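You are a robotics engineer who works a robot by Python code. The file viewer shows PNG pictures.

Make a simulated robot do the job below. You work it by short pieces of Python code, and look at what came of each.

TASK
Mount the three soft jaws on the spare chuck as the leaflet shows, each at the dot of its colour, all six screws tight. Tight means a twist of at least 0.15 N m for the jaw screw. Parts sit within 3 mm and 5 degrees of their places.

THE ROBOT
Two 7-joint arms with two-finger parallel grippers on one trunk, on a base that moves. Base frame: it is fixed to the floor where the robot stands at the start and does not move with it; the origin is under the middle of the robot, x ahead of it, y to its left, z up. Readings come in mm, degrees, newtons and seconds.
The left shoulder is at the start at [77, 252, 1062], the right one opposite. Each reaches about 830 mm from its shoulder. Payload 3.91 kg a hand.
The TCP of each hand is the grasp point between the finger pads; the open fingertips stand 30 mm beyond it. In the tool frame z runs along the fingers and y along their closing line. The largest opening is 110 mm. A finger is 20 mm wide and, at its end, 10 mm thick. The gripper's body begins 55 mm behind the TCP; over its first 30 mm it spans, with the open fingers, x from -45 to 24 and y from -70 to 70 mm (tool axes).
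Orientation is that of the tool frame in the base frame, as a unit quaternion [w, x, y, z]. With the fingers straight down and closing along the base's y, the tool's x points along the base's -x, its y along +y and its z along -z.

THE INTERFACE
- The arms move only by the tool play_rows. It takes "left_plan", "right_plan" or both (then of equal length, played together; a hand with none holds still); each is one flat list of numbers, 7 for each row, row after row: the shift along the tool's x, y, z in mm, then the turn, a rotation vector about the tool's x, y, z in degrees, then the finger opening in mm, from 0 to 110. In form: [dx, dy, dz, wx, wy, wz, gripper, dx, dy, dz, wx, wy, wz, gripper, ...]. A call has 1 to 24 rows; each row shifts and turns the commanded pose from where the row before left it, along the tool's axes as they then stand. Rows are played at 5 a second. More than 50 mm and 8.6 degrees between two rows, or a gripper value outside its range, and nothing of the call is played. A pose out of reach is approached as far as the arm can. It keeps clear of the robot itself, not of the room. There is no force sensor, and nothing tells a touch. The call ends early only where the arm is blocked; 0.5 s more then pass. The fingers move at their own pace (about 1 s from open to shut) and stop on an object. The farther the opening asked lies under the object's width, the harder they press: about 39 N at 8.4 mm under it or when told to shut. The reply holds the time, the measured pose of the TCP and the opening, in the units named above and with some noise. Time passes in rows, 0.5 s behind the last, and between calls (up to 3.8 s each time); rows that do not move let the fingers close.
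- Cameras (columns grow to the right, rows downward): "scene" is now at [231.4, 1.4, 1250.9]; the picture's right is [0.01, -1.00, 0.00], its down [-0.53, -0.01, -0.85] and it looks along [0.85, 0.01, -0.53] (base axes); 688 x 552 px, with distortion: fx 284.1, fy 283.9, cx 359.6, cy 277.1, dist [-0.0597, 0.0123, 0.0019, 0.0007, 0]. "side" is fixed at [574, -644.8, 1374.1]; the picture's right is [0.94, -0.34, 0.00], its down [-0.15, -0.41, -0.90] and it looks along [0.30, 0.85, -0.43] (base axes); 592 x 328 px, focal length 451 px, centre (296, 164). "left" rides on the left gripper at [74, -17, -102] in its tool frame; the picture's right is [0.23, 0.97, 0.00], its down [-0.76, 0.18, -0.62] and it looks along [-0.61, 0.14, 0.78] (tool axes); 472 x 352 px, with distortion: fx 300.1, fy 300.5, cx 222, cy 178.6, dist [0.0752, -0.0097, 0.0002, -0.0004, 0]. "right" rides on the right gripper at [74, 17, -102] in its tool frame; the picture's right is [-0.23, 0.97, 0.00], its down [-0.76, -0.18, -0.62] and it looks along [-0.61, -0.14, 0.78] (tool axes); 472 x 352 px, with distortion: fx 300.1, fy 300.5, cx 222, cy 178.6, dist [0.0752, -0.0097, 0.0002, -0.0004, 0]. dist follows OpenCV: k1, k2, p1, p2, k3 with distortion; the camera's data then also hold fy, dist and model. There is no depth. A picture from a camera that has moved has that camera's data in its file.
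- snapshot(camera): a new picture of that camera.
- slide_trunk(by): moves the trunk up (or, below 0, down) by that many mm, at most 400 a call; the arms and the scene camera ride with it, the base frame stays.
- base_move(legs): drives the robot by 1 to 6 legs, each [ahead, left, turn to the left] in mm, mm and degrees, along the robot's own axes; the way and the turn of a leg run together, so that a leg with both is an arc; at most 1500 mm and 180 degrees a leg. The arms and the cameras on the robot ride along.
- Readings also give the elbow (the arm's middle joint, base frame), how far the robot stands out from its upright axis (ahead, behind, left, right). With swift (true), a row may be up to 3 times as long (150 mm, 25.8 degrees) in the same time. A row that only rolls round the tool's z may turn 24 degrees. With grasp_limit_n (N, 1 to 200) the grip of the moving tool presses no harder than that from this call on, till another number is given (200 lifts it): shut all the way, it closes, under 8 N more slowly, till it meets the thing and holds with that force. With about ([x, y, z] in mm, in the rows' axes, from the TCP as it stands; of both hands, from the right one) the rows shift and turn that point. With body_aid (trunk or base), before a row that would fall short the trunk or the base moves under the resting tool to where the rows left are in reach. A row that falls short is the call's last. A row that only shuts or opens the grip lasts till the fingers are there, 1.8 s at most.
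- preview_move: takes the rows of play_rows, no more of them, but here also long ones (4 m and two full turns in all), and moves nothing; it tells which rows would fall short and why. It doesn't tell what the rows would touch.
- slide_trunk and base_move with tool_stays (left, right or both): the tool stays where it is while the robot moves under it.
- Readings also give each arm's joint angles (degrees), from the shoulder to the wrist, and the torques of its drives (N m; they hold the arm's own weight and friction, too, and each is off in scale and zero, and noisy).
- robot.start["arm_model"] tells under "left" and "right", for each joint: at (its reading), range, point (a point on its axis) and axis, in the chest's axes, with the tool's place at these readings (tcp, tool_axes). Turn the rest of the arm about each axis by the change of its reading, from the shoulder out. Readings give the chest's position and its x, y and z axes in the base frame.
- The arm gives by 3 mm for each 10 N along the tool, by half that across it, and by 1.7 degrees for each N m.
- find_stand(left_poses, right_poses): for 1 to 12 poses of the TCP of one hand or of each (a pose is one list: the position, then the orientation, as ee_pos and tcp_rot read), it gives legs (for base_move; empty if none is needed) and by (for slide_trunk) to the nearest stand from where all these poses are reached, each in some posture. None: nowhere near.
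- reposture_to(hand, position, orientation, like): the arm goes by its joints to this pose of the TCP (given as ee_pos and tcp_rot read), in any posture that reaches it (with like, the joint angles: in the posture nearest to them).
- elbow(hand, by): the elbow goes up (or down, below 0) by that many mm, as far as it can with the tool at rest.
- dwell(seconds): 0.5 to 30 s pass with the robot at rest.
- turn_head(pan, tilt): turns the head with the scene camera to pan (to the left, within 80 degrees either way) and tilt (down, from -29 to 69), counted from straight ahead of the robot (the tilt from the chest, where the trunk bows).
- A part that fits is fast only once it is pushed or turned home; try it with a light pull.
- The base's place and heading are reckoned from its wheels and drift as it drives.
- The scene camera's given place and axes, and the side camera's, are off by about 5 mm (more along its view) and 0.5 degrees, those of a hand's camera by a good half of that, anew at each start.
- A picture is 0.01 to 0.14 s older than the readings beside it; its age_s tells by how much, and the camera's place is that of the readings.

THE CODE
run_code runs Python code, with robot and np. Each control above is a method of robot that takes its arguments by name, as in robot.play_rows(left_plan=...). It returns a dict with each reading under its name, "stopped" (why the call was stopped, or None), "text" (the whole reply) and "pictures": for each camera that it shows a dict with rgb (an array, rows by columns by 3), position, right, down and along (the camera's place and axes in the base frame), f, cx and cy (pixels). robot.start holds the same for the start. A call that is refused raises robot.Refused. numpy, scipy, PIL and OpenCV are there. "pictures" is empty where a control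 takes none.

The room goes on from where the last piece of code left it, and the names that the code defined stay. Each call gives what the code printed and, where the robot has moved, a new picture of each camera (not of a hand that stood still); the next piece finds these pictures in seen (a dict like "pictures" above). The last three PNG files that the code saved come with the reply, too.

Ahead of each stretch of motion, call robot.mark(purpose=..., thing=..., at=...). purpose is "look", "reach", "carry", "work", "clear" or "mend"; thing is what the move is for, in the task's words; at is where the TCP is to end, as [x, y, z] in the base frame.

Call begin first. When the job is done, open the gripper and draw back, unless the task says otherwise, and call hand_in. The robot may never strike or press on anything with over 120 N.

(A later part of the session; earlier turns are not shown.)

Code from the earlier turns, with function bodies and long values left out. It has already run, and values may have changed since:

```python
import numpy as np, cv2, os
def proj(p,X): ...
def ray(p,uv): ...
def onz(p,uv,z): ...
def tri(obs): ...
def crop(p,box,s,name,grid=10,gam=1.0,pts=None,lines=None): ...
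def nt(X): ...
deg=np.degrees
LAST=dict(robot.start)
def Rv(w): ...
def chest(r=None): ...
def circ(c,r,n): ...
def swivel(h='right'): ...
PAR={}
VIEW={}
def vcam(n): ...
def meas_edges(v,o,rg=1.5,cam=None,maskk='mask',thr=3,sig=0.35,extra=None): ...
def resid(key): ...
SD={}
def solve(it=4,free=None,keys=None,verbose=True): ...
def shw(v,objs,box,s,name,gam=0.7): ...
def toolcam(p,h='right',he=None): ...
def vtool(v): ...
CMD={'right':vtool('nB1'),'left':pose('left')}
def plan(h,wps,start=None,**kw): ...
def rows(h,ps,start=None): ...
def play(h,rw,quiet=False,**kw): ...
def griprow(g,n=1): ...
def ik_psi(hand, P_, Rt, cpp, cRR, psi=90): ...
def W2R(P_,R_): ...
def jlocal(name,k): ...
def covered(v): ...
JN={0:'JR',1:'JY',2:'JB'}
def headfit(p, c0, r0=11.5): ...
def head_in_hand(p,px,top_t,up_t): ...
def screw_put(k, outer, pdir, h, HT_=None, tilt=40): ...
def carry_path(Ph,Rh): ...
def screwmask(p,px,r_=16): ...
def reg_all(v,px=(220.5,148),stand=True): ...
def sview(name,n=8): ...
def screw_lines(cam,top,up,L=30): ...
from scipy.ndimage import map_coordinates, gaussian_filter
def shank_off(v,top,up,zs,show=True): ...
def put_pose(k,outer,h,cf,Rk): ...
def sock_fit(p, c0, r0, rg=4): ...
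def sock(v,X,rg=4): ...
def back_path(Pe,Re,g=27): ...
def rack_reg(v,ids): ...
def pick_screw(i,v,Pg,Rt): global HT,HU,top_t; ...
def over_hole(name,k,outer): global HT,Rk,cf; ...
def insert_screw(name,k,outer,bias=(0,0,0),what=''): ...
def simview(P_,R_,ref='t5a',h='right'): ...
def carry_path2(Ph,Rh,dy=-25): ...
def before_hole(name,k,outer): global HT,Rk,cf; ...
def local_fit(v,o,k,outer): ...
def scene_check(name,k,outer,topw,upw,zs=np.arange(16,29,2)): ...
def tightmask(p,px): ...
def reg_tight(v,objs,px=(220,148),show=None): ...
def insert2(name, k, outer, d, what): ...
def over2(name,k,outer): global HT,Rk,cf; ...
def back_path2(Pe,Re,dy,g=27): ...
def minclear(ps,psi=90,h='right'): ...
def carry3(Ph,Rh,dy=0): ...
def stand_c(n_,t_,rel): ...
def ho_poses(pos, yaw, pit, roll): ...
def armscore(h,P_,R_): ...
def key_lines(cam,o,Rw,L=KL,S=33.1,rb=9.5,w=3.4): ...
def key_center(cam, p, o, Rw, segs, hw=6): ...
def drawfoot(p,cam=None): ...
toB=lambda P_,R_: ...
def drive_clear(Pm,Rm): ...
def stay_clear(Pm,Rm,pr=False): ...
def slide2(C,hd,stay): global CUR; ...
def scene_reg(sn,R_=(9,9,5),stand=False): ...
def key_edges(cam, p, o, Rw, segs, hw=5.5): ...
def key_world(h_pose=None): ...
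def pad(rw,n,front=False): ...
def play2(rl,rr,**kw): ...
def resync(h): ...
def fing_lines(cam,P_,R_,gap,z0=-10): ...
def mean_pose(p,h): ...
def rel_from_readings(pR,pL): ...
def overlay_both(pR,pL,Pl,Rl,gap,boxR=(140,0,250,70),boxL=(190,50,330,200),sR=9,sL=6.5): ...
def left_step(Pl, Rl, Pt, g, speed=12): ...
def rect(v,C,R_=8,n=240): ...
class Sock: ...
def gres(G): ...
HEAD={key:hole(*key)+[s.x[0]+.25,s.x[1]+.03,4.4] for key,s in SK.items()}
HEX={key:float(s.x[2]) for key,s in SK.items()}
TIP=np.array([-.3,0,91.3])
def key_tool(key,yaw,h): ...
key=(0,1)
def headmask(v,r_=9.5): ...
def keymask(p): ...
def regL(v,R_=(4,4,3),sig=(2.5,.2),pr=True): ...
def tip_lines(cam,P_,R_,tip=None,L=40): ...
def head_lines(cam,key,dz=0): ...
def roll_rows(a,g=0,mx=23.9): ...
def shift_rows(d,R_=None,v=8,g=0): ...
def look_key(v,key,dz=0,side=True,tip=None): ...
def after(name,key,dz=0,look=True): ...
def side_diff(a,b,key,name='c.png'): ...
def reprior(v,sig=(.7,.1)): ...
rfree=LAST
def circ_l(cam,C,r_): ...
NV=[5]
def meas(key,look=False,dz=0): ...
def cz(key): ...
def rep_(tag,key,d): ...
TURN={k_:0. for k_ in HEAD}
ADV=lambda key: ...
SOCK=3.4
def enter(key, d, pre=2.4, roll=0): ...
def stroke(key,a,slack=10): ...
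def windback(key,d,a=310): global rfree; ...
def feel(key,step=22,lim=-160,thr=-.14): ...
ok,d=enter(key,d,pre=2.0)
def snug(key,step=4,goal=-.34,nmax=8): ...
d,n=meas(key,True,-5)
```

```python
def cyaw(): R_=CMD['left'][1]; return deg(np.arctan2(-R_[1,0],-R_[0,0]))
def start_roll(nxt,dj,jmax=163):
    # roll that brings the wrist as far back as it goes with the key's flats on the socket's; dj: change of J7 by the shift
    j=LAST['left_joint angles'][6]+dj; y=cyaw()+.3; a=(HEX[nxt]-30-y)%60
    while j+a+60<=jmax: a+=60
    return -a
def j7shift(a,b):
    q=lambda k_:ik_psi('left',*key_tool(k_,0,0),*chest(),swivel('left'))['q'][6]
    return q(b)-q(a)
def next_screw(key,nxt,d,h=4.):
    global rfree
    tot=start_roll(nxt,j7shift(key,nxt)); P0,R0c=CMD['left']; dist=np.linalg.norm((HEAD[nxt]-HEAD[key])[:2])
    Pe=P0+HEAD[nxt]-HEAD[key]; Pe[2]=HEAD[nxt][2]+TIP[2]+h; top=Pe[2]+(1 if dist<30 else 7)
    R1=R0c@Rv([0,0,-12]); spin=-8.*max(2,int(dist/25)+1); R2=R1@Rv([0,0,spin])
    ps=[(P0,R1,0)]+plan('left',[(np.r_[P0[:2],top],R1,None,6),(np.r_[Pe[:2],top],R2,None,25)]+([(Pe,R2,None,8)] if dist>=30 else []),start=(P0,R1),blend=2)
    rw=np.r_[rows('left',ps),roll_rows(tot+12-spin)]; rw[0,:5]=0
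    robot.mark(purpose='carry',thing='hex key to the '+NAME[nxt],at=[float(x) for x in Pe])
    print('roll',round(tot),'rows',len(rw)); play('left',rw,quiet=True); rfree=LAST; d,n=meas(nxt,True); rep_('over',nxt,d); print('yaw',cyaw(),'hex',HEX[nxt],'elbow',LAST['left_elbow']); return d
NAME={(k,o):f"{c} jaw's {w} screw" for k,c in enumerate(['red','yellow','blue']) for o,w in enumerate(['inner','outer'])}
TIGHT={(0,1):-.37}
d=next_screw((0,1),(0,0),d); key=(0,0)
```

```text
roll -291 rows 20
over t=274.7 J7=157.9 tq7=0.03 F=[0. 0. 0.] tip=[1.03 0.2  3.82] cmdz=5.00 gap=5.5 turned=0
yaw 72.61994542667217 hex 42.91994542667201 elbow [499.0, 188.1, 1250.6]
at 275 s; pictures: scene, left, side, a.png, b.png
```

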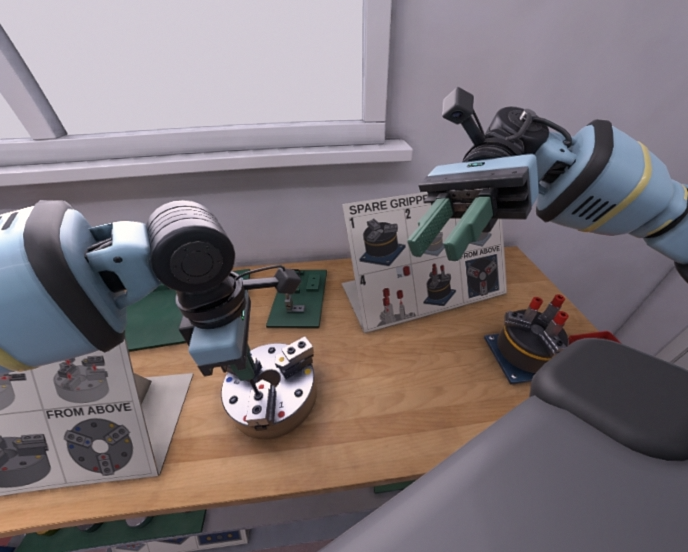

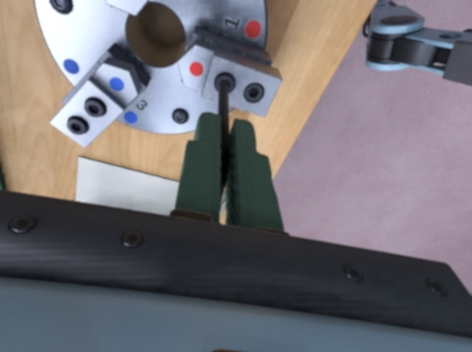

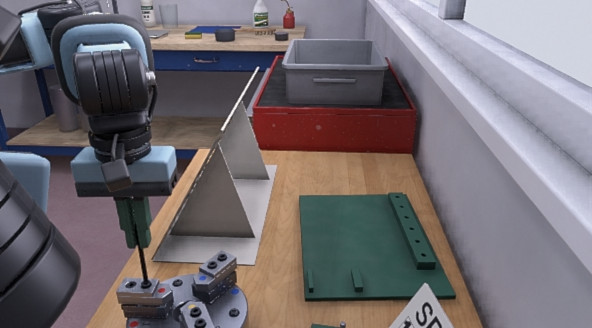

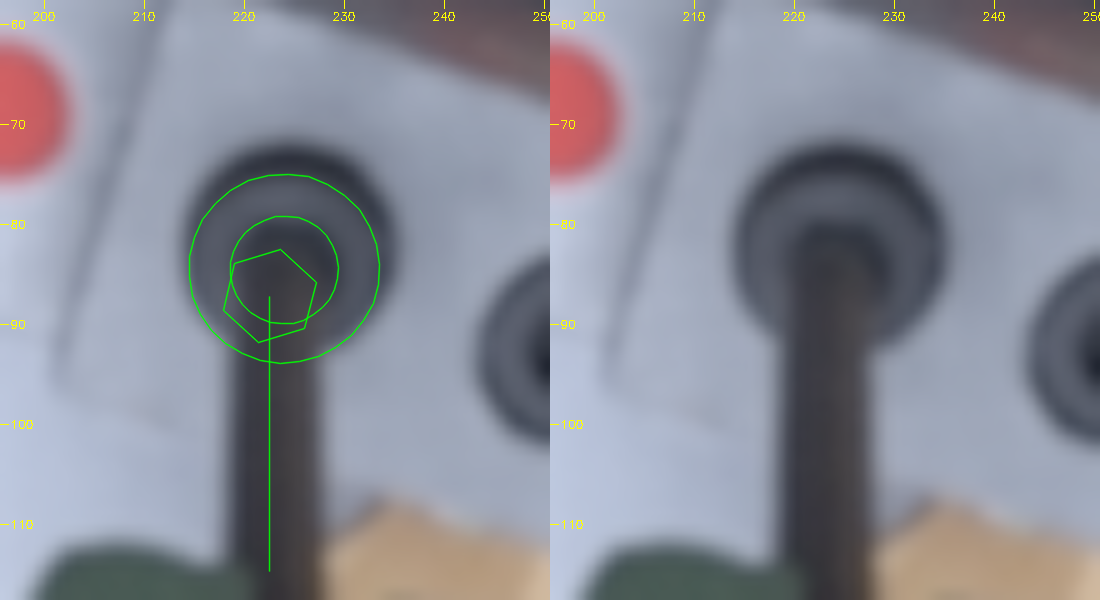

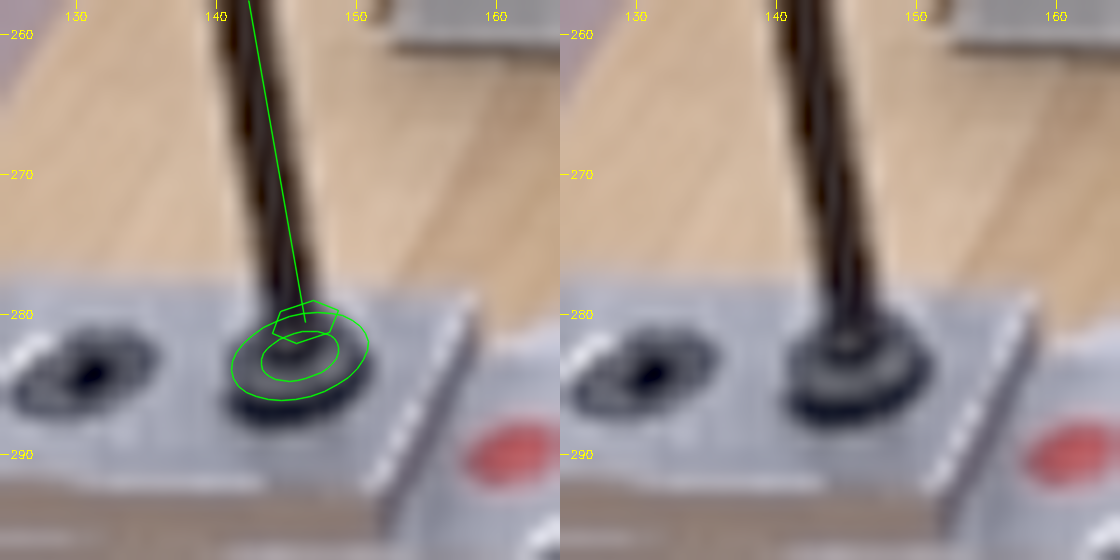

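```python
def key_y(n):
    p=VIEW[n]; tl=toolcam(p,'left'); out=[]
    for z in (60,63,66,69,72):
        t=np.arange(-5,5.01,.05); q=proj(tl,np.c_[0*t-.3,t,0*t+z]); g=gaussian_filter(map_coordinates(p['f32'].mean(2),[q[:,1],q[:,0]],order=3),2); dd=np.gradient(g)
        a,b=t[np.argmin(np.where(t<-1.5,dd,9))],t[np.argmax(np.where(t>1.5,dd,-9))]; out.append(((a+b)/2,b-a))
    out=np.array(out); ok=np.abs(out[:,1]-5.8)<.45
    return np.median(out[ok,0]) if ok.sum()>=2 else None
print([(n,key_y(n)) for n in ('u0','u1','u5','u%d'%(NV[0]-1),'u%d'%NV[0])])
def upd_tip(n):
    y=key_y(n)
    if y is not None: TIP[1]=y*1.25
    Pv,Rv_=vtool(n); return Pv+Rv_@TIP
d=upd_tip('u%d'%NV[0])-HEAD[key]; print(TIP,d)
def reenter_stroke(key,d,a,pre=2.2):
    tgt=-ADV(key)-SOCK-pre; up=d[2]+ADV(key); c=np.array([-d[0],-d[1],0])*(1 if np.hypot(d[0],d[1])>.35 else 0); dz1=max(up-1.2,0)
    play('left',np.r_[shift_rows(c+[0,0,-dz1],v=4),shift_rows([0,0,tgt-d[2]+dz1],v=3.6),griprow(0),roll_rows(a)],quiet=True)
    TURN[key]+=a-10; d,n=meas(key); rep_('turn',key,d); return d
def finish(key):
    if not feel(key,22,lim=-165,thr=-.10): return False
    for i in range(4):
        t7=LAST['left_joint torques'][6]
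        if t7<=-.33: return True
        a=float(np.clip((t7+.37)/.011,3,16))
        if LAST['left_joint angles'][6]-a<-170 or LAST['left_finger_gap']>6.3: return False
        r=play('left',roll_rows(a),quiet=True); TURN[key]+=a; print(f"  snug turned={TURN[key]:.0f} J7={r['left_joint angles'][6]} tq7={r['left_joint torques'][6]} gap={r['left_finger_gap']}")
    return LAST['left_joint torques'][6]<=-.33
def run_down(key,d,upto=1340):
    robot.mark(purpose='work',thing='tighten the '+NAME[key],at=[float(x) for x in W2R(*key_tool(key,0,-8.4))[0]])
    if TURN[key]==0:
        ok,d=enter(key,d,pre=2.4)
        if not ok: print('did not enter'); return False,d
        d=stroke(key,min(310,LAST['left_joint angles'][6]+163))
    while TURN[key]<upto:
        if abs(d[2]+ADV(key)+SOCK)>.9 or LAST['left_joint torques'][6]<-.12: print('unexpected',ADV(key)); return False,d
        d=windback(key,d)
        if np.hypot(d[0],d[1])>1.6 or d[2]+ADV(key)<1.0: print('off'); return False,d
        d=reenter_stroke(key,d,min(310,upto-TURN[key]+10))
    return True,d
ok,d=run_down(key,d)
if ok: ok=finish(key); print('tight',ok)
d,n=meas(key,True,-ADV(key)); rep_('now',key,d)
```

```text
[('u0', np.float64(-1.7763568394002505e-14)), ('u1', np.float64(0.17499999999998161)), ('u5', np.float64(0.22499999999998188)), ('u19', np.float64(0.5374999999999803)), ('u20', np.float64(0.34999999999998055))]
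[-0.3   0.44 91.3 ] [0.61 0.33 3.82]
in t=275.5 J7=158.0 tq7=0.05 F=[-0.17 -1.26 -5.92] tip=[-0.22 -0.17 -3.91] cmdz=-4.62 gap=5.5 turned=0
turn t=278.5 J7=-151.4 tq7=-0.03 F=[-0.9  -1.22 -2.98] tip=[-0.57 -0.41 -4.  ] cmdz=-4.62 gap=5.5 turned=300
back t=281.9 J7=158.1 tq7=-0.03 F=[0. 0. 0.] tip=[-0.65 -0.03 -0.04] cmdz=1.46 gap=5.5 turned=300
off
now t=281.9 J7=158.1 tq7=-0.03 F=[0. 0. 0.] tip=[-0.64 -0.01 -0.07] cmdz=1.46 gap=5.5 turned=300
at 282 s; pictures: scene, left, side, a.png, b.png
```

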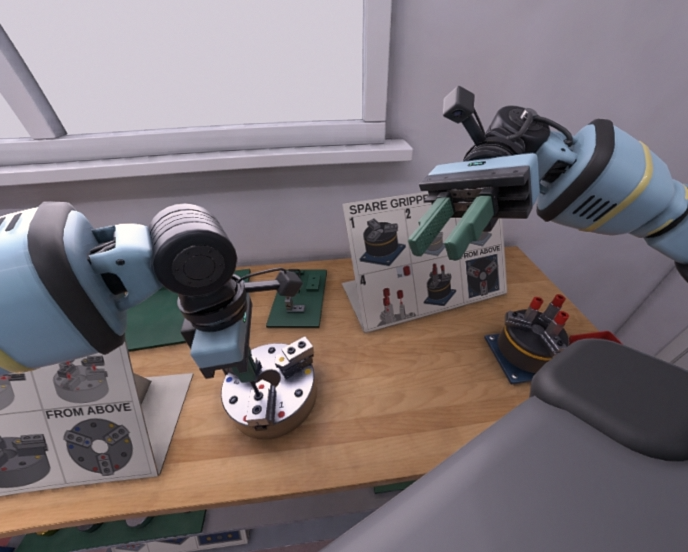

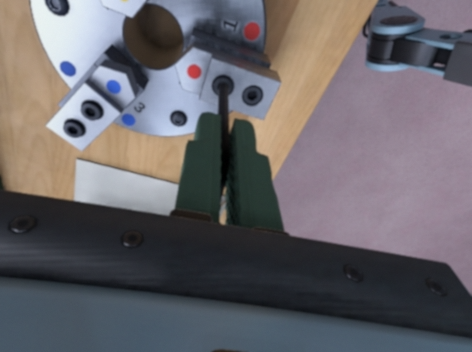

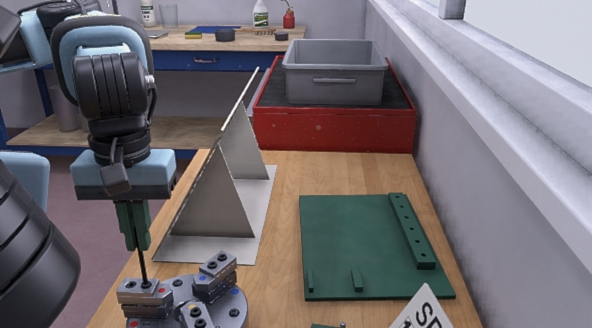

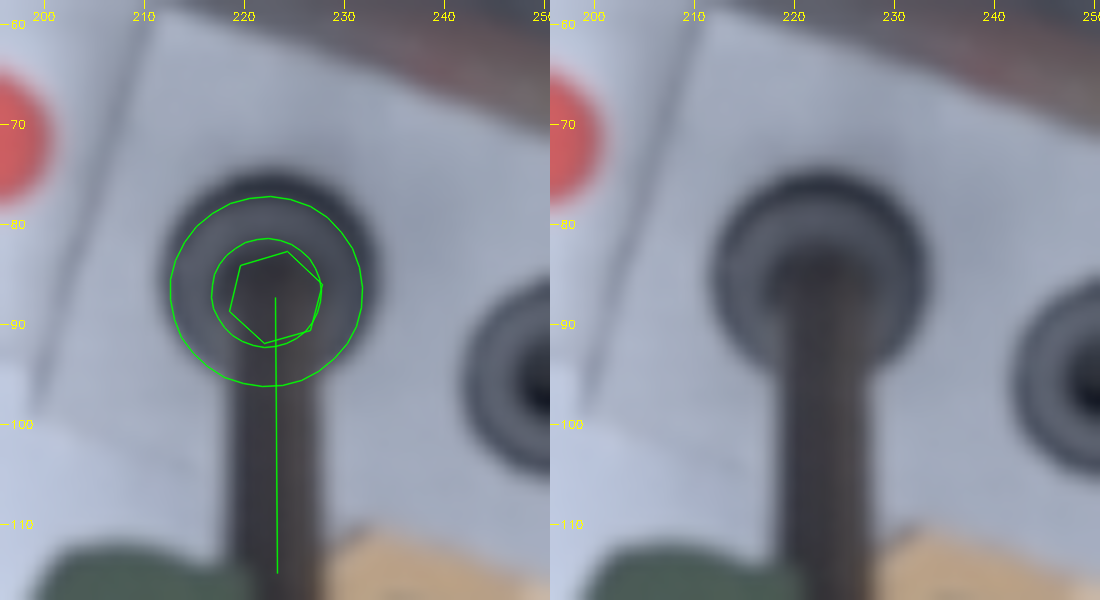

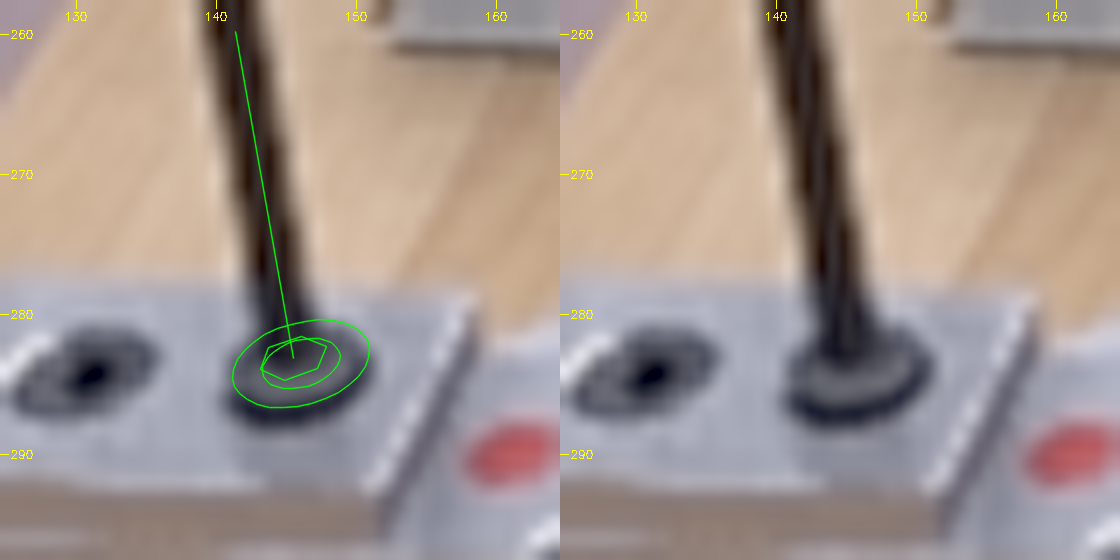

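```python
def windback(key,d,a=310):
    global rfree
    lift=(-ADV(key)+3.3)-cz(key)
    play('left',np.r_[shift_rows([0,0,lift],v=4.3),roll_rows(-a)],quiet=True); rfree=LAST; d,n=meas(key); rep_('back',key,d); return d
d=reenter_stroke(key,d*[.7,1,1],310)
ok,d=run_down(key,d)
if ok: ok=finish(key); print('tight',ok)
d,n=meas(key,True,-ADV(key)); rep_('now',key,d)
```

```text
turn t=285.8 J7=-151.5 tq7=-0.02 F=[ 0.06 -1.72  0.35] tip=[-0.49 -0.49 -4.87] cmdz=-5.01 gap=5.5 turned=600
back t=289.1 J7=157.7 tq7=0.02 F=[0. 0. 0.] tip=[ 0.21  0.17 -0.03] cmdz=1.32 gap=5.5 turned=600
turn t=292.9 J7=-151.5 tq7=0.02 F=[-0.87 -0.73  1.34] tip=[-0.77 -0.39 -5.88] cmdz=-6.23 gap=5.5 turned=900
back t=296.4 J7=157.7 tq7=0.02 F=[0. 0. 0.] tip=[ 0.03  0.03 -1.41] cmdz=0.28 gap=5.5 turned=900
turn t=300.4 J7=-151.7 tq7=-0.03 F=[-1.1  -3.08 -0.18] tip=[-0.73 -0.27 -6.79] cmdz=-6.93 gap=5.5 turned=1200
back t=303.9 J7=157.6 tq7=0.0 F=[0. 0. 0.] tip=[ 0.46  0.01 -1.28] cmdz=-0.76 gap=5.5 turned=1200
turn t=306.4 J7=8.3 tq7=-0.04 F=[-1.7  -0.03 -2.57] tip=[-0.16  0.12 -7.78] cmdz=-9.15 gap=5.5 turned=1340
  step turned=1362 J7=-13.5 tq7=-0.05 gap=5.5
  step turned=1384 J7=-35.7 tq7=-0.04 gap=5.5
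  step turned=1406 J7=-57.6 tq7=-0.02 gap=5.5
  step turned=1428 J7=-79.6 tq7=-0.06 gap=5.5
  step turned=1450 J7=-101.1 tq7=-0.34 gap=5.6
tight True
now t=309.7 J7=-101.1 tq7=-0.34 F=[-0.99 -1.18 -2.57] tip=[-0.74  0.19 -8.15] cmdz=-9.15 gap=5.6 turned=1450
at 310 s; pictures: scene, left, side, a.png, b.png
```

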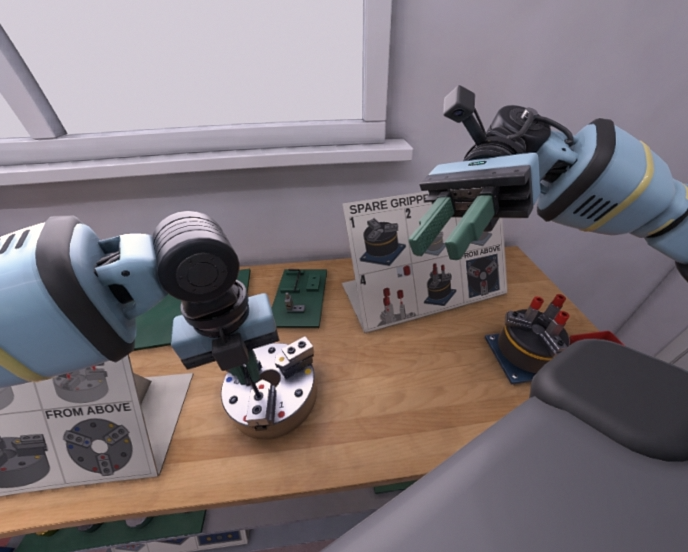

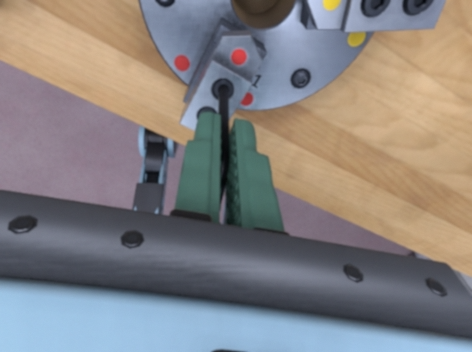

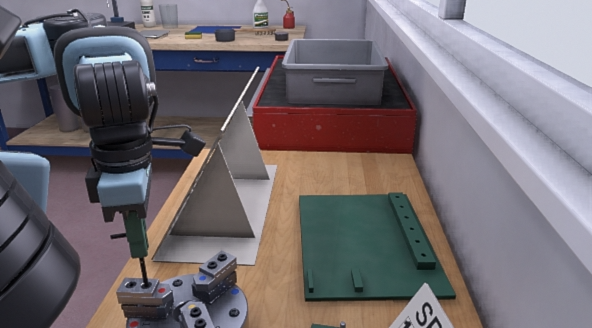

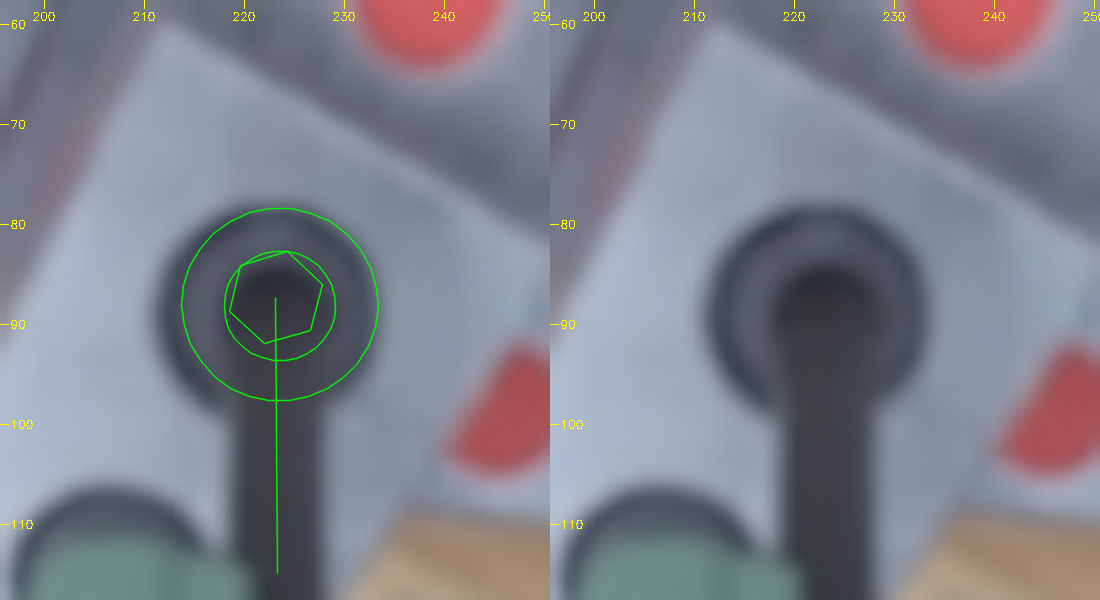

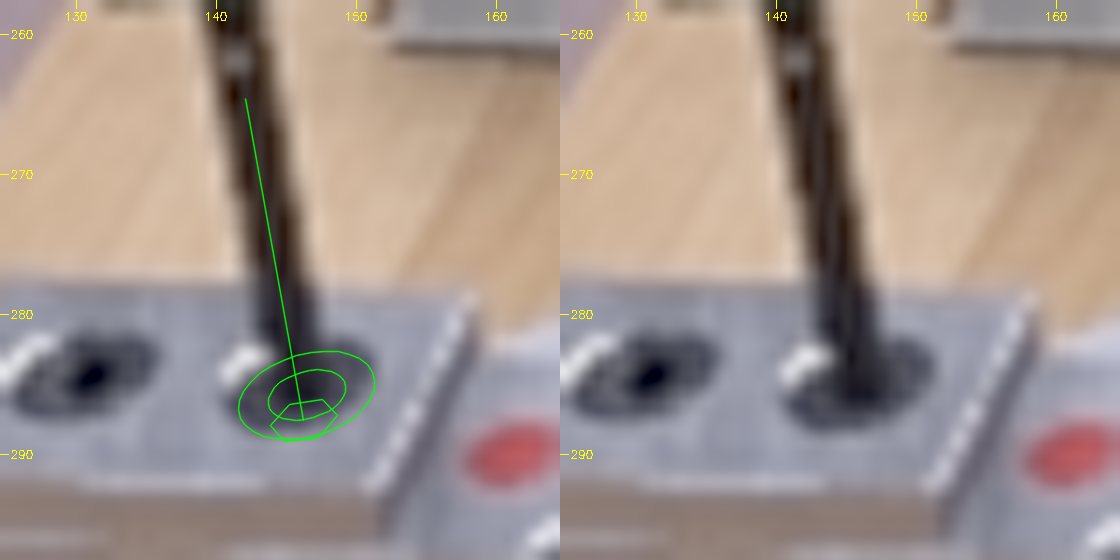

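```python
TIGHT[key]=-.34
sd=VIEW[n]['side']; Pv,Rv_=vtool(n); cam=vcam('uS0')
def tool_plane(px,y):
    d_=ray(cam,px)@Rv_; c=(cam['position']-Pv)@Rv_; s=(y-c[1])/d_[:,1]; return c+d_*s[:,None]
ring=[proj(cam,circ(np.array([Pv[0],Pv[1],z]),r_,60)[:,:3]) for r_,z in((100,1116),)]
crop(sd,(70,90,240,240),6,'a.png',gam=.6)
print(tool_plane([(206.5,144),(198,157),(181,149),(190,131)],-25))
print(nt(onz(cam,[(222,130)],1116)),nt(np.array([691,21,1116.])))
print('corner',tri([(cam,(222,130)),(vcam('K3'),(114.5,297.5))]))
crop(VIEW['K3'],(90,280,140,320),14,'b.png')
for k_ in((2,0),(2,1)): print(np.linalg.norm(HEAD[k_][:2]-[691,21]),'hand low',HEAD[k_][2]-8.5+TIP[2])
```

```text
[[ 100.33  -25.   -107.02]
 [  87.9   -25.    -89.62]
 [  67.59  -25.   -103.01]
 [  81.28  -25.   -126.76]]
[ 634.2  277.4 1116. ] [ 630.9  282.7 1116. ]
corner (array([ 692.94,   20.63, 1113.56]), [array([-0. ,  0.1]), array([-0.1, -0.1])])
129.38724586399948 hand low 1036.1590705322533
111.25491481527717 hand low 1036.1590705322533
at 310 s; pictures: a.png, b.png
```

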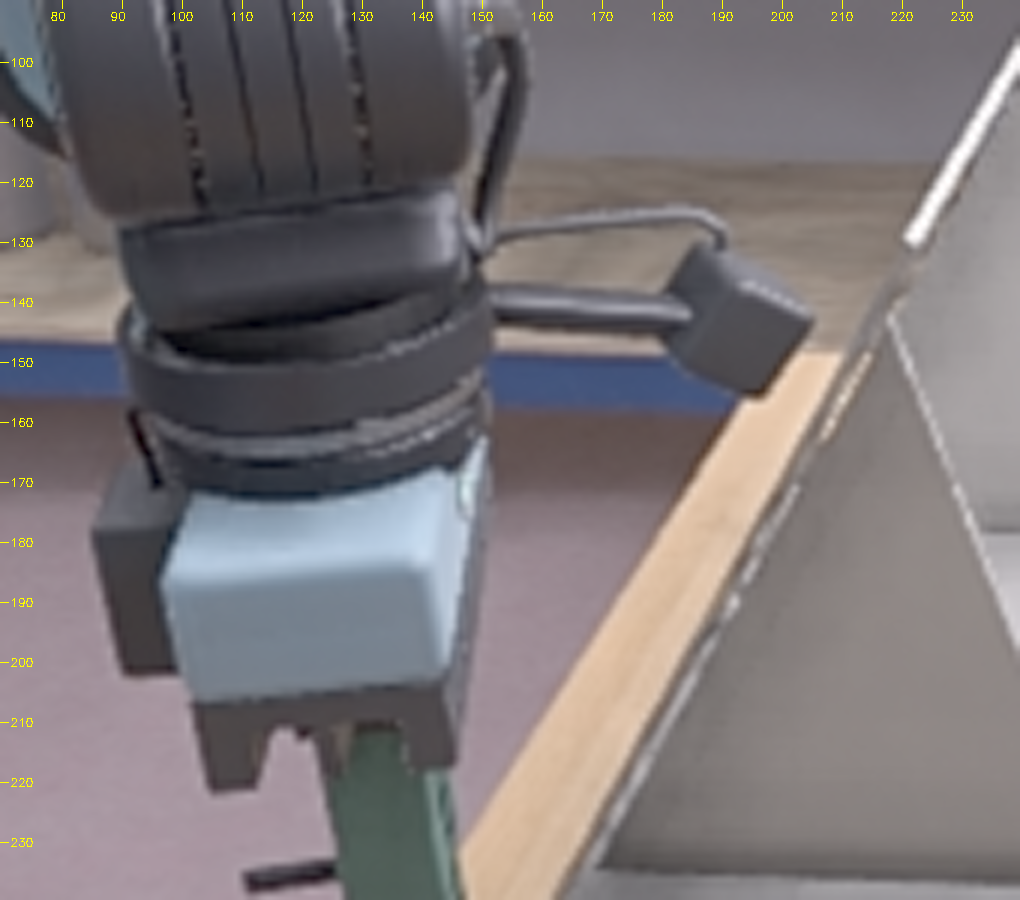

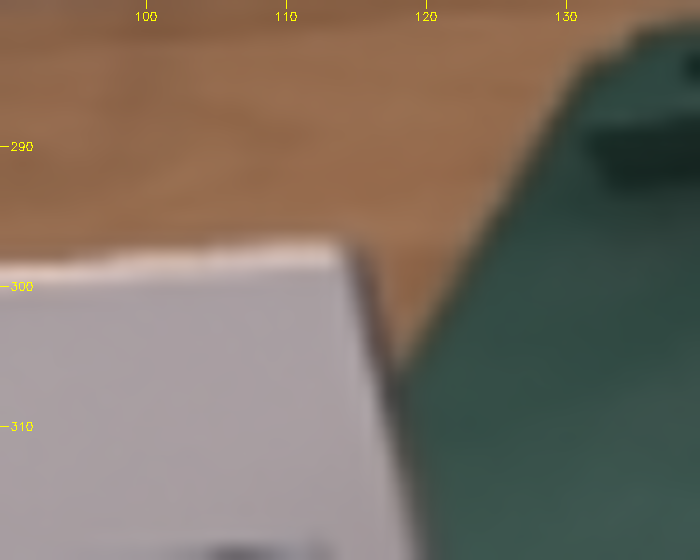

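```python
d=next_screw((0,0),(2,0),d,h=5); key=(2,0); n='u%d'%NV[0]
d=upd_tip(n)-HEAD[key]; print(TIP,d)
```

```text
roll -238 rows 21
over t=314.4 J7=118.2 tq7=0.03 F=[0. 0. 0.] tip=[-0.54  0.08  4.87] cmdz=5.00 gap=5.5 turned=0
yaw 51.01164763733969 hex 21.311647637339167 elbow [496.1, 168.3, 1256.3]
[-0.3  0.5 91.3] [-0.59  0.12  4.87]
at 314 s; pictures: scene, left, side, a.png, b.png
```

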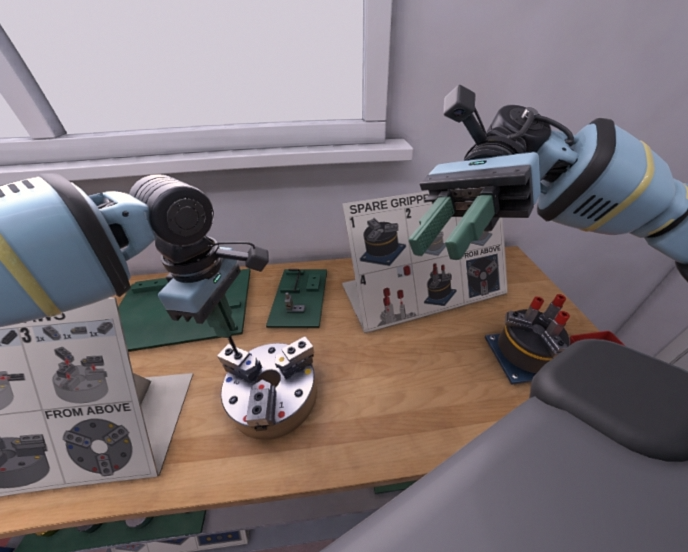

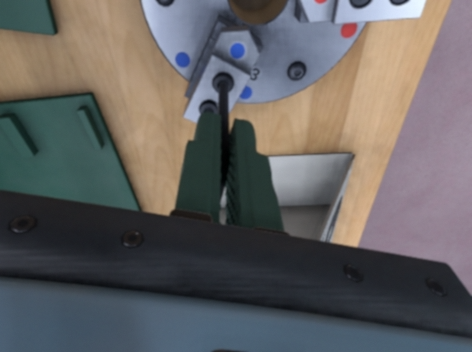

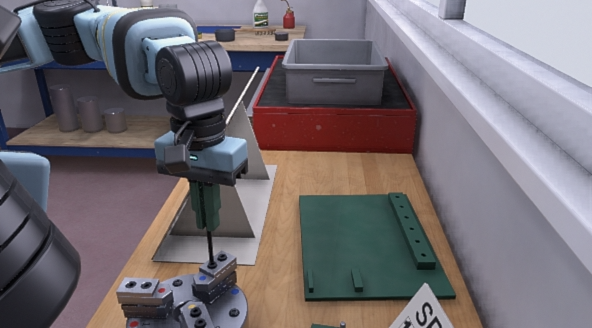

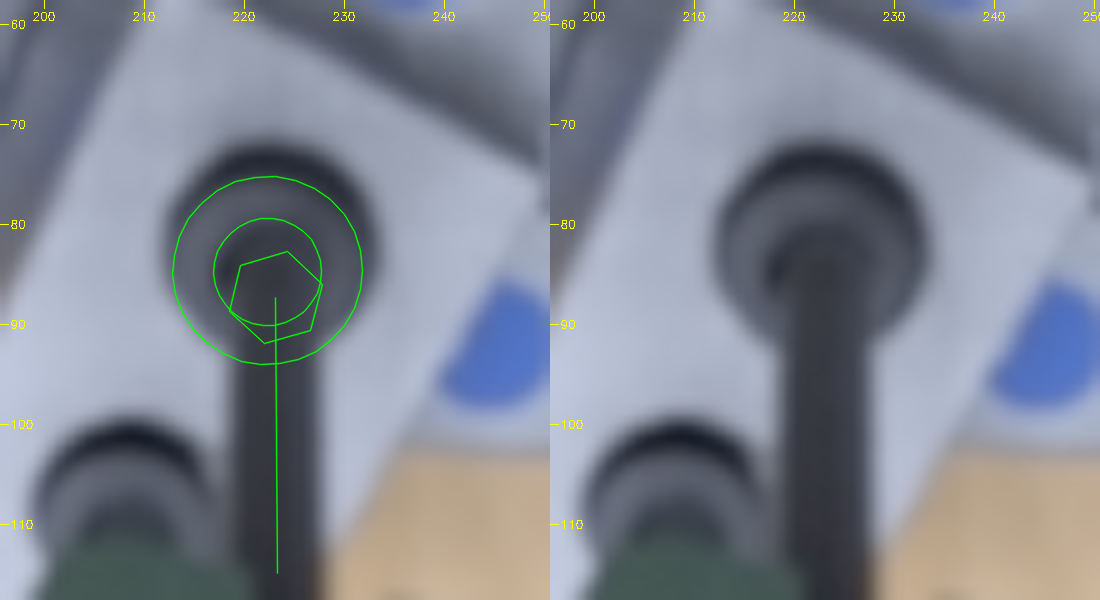

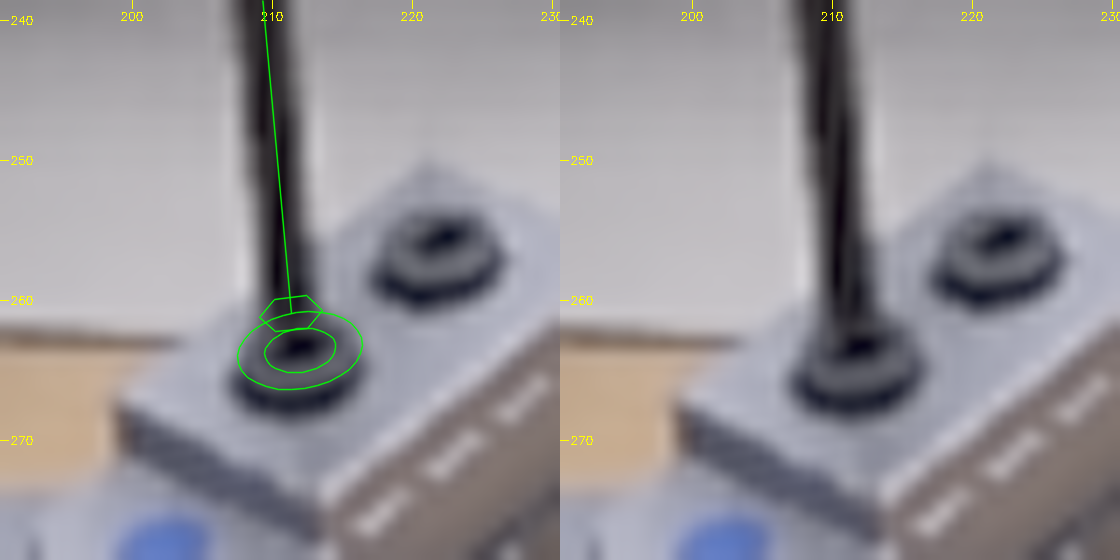

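```python
ok,d=run_down(key,d,1395)
if ok: ok=finish(key); print('tight',ok)
d,n=meas(key,True,-ADV(key)); rep_('now',key,d)
```

```text
in t=315.2 J7=118.0 tq7=0.03 F=[-0.19 -0.36 -3.72] tip=[ 0.26  0.49 -3.95] cmdz=-5.67 gap=5.5 turned=0
turn t=318.1 J7=-162.5 tq7=-0.04 F=[-2.47 -1.03 -1.81] tip=[ 0.32  0.1  -4.16] cmdz=-5.67 gap=5.5 turned=271
back t=321.6 J7=146.6 tq7=0.02 F=[0. 0. 0.] tip=[-0.41  0.13  1.2 ] cmdz=2.46 gap=5.5 turned=271
turn t=325.4 J7=-162.6 tq7=-0.05 F=[-1.63 -1.61  0.79] tip=[-0.55 -0.18 -5.74] cmdz=-5.18 gap=5.5 turned=571
back t=328.9 J7=146.5 tq7=0.02 F=[0. 0. 0.] tip=[-0.09 -0.1   0.75] cmdz=1.42 gap=5.5 turned=571
turn t=332.7 J7=-162.6 tq7=-0.02 F=[-3.42 -0.15  0.84] tip=[-0.13  0.17 -6.99] cmdz=-6.81 gap=5.5 turned=871
back t=336.2 J7=146.1 tq7=-0.03 F=[0. 0. 0.] tip=[ 0.35  0.23 -0.86] cmdz=0.38 gap=5.5 turned=871
turn t=340.1 J7=-162.6 tq7=0.03 F=[-3.81  1.49  2.61] tip=[ 0.14 -0.48 -7.71] cmdz=-7.29 gap=5.5 turned=1171
back t=343.6 J7=145.7 tq7=-0.05 F=[0. 0. 0.] tip=[-0.42 -0.11 -1.95] cmdz=-0.66 gap=5.5 turned=1171
turn t=346.8 J7=-87.1 tq7=-0.04 F=[-2.03 -1.17 -2.11] tip=[ 0.8   0.14 -7.43] cmdz=-8.28 gap=5.5 turned=1395
  step turned=1417 J7=-108.9 tq7=-0.05 gap=5.5
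  step turned=1439 J7=-130.4 tq7=-0.2 gap=5.5
  snug turned=1454 J7=-145.0 tq7=-0.36 gap=5.6
tight True
now t=348.7 J7=-145.0 tq7=-0.36 F=[-3.91 -2.77 -2.79] tip=[ 0.31  0.38 -7.49] cmdz=-8.28 gap=5.6 turned=1454
at 349 s; pictures: scene, left, side, a.png, b.png
```

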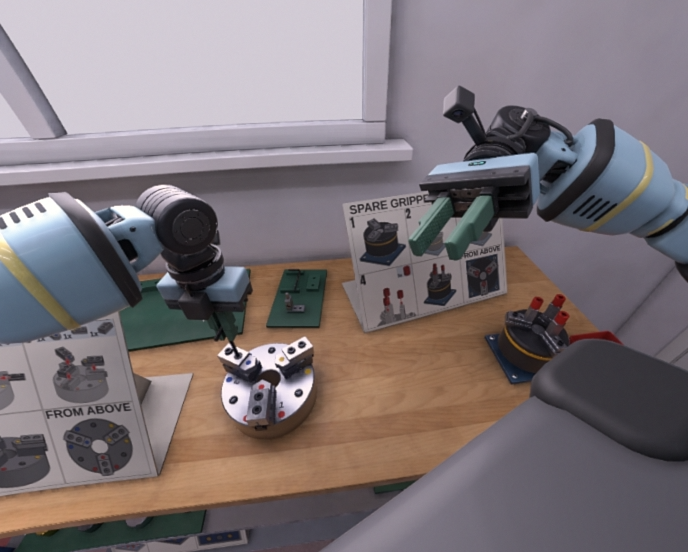

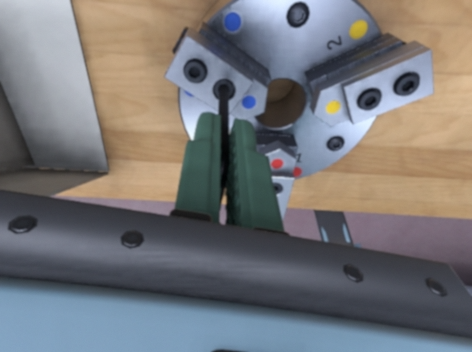

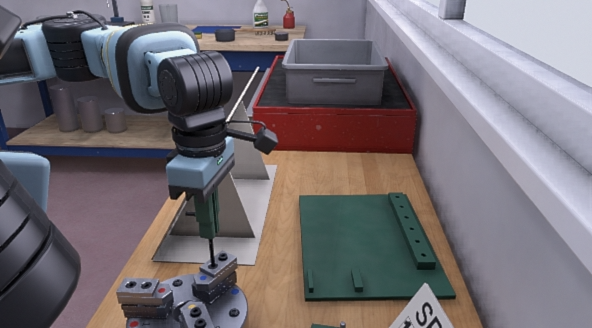

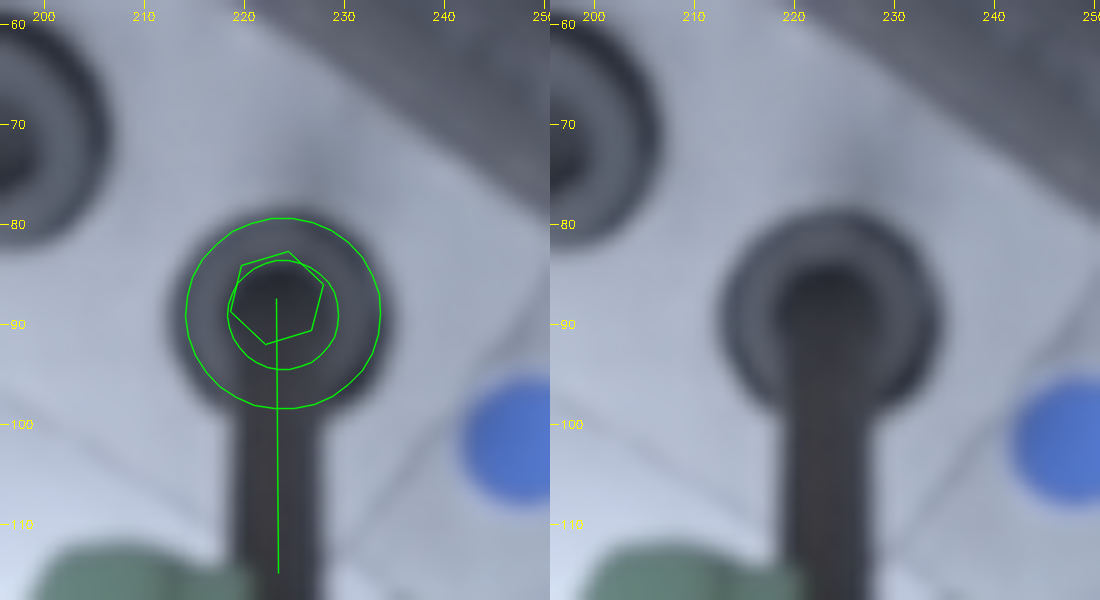

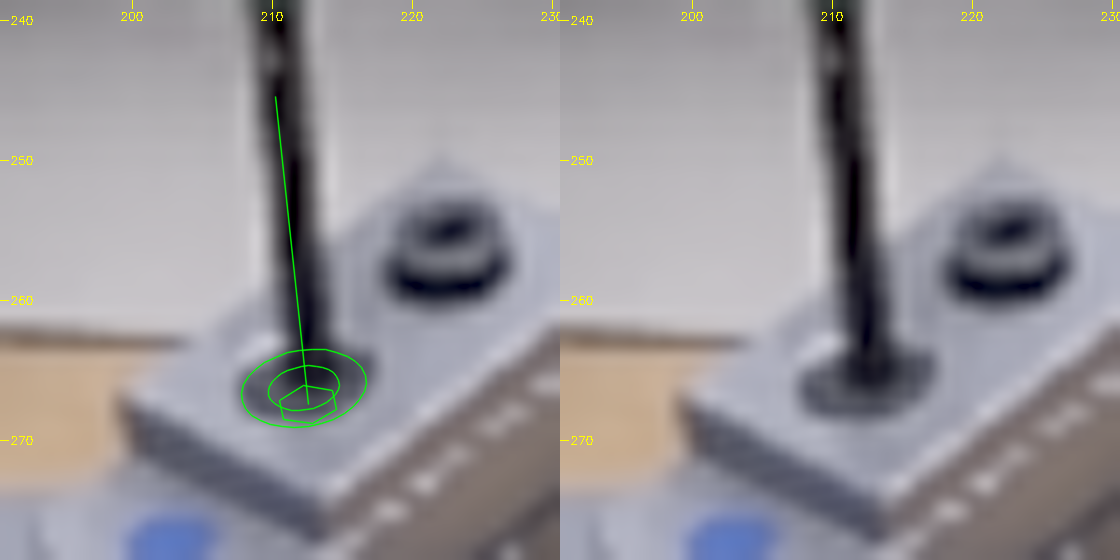

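```python
TIGHT[key]=-.36
def refit_jaws(n):
    old={o:PAR['o_'+o].copy() for o in JN.values()}
    for rg in (2,1.5,1.5):
        hm=headmask(n)
        for o_ in JN.values(): meas_edges(n,o_,rg,thr=1.5,extra=hm)
        meas_edges(n,'chuck',rg,thr=1.5,extra=covered(n)); solve(2,free=['v_'+n]+['o_'+o for o in JN.values()],keys=[(n,o) for o in list(JN.values())+['chuck']],verbose=False)
    for k,o in JN.items(): print(o,'change',PAR['o_'+o]-old[o],'vs nominal',jlocal(o,k),len(resid((n,o))),SD['o_'+o])
    return old
old=refit_jaws(n)
shw(n,['JB','JY','chuck'],(150,10,440,180),3.6,'a.png')
cam=vcam(n)
for k_ in ((2,1),(1,0),(1,1)):
    s=Sock(VIEW[n],cam,HEAD[k_]); print(k_,s.fit([6.13,3.7,3.5,.8],(0,0)),s.m.mean(0),HEX[k_])
crop(VIEW[n],(176,52,216,92),18,'b.png',gam=.7,lines=head_lines(cam,(2,1)))
```

```text
JR change [-0.41  0.36  0.04  0.06] vs nominal (array([-0.43,  0.43, -0.98]), np.float64(0.05538746738528744)) 13 [0.24 0.32 0.1  0.66]
JY change [-0.09  0.09  0.01  0.18] vs nominal (array([-0.94,  0.31, -0.99]), np.float64(-0.010835916552593972)) 57 [0.12 0.11 0.1  0.18]
JB change [0.34 0.31 0.01 0.4 ] vs nominal (array([-0.45, -0.19, -0.99]), np.float64(-0.15400167652313712)) 52 [0.13 0.11 0.1  0.17]
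(2, 1) (array([ 0.63,  0.57, 13.06]), np.float64(0.03671026082663215)) [-0.3   0.21] 20.433616291068827
(1, 0) (array([-0.75, -0.36, 28.83]), np.float64(0.04354911902368831)) [-0.59 -0.32] 40.062862759628565
(1, 1) (array([-0.44, -0.09, 31.04]), np.float64(0.05312444108394373)) [-0.57 -0.44] 34.16728880119847
at 349 s; pictures: a.png, b.png
```

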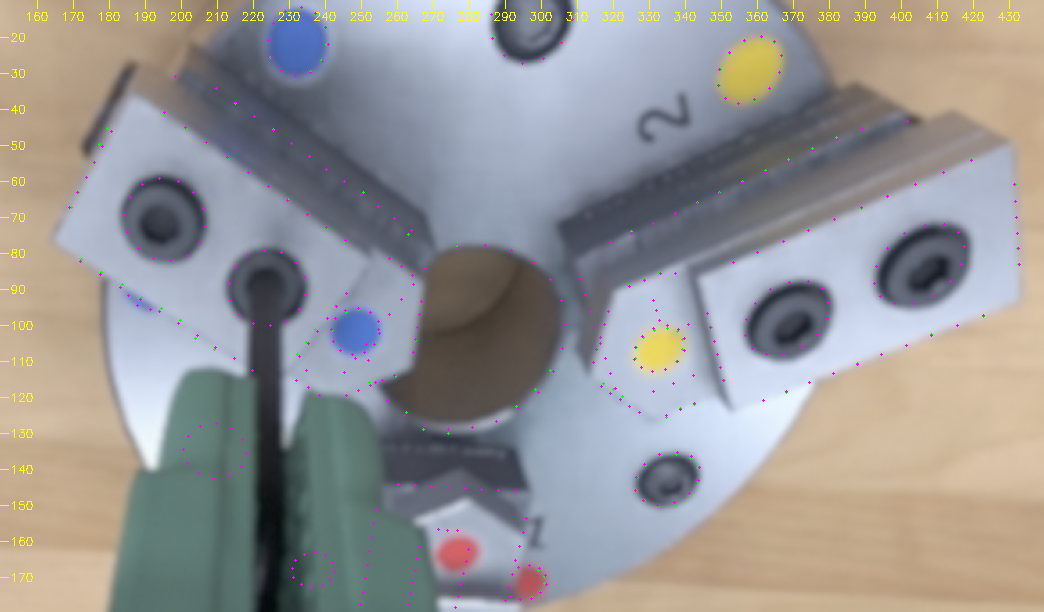

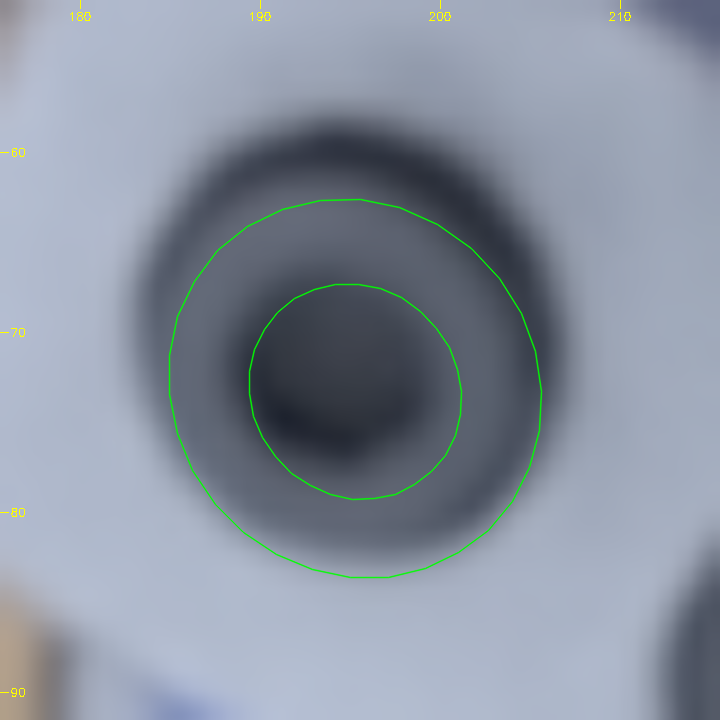

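```python
PAR['o_JR'][:]=old['JR']; PAR['o_JY'][:]=old['JY']
HEAD[(2,1)]=HEAD[(2,1)]+[.7,.57,0]; HEX[(2,1)]=19.
d=next_screw((2,0),(2,1),d,h=4.5); key=(2,1); n='u%d'%NV[0]
d=upd_tip(n)-HEAD[key]; print(TIP,d)
```

```text
roll -262 rows 18
over t=352.8 J7=111.3 tq7=-0.05 F=[0. 0. 0.] tip=[0.59 0.19 5.93] cmdz=5.50 gap=5.5 turned=0
yaw 48.700000000000685 hex 19.0 elbow [494.9, 167.4, 1267.0]
[-0.3  0.5 91.3] [0.59 0.19 5.93]
at 353 s; pictures: scene, left, side, a.png, b.png
```

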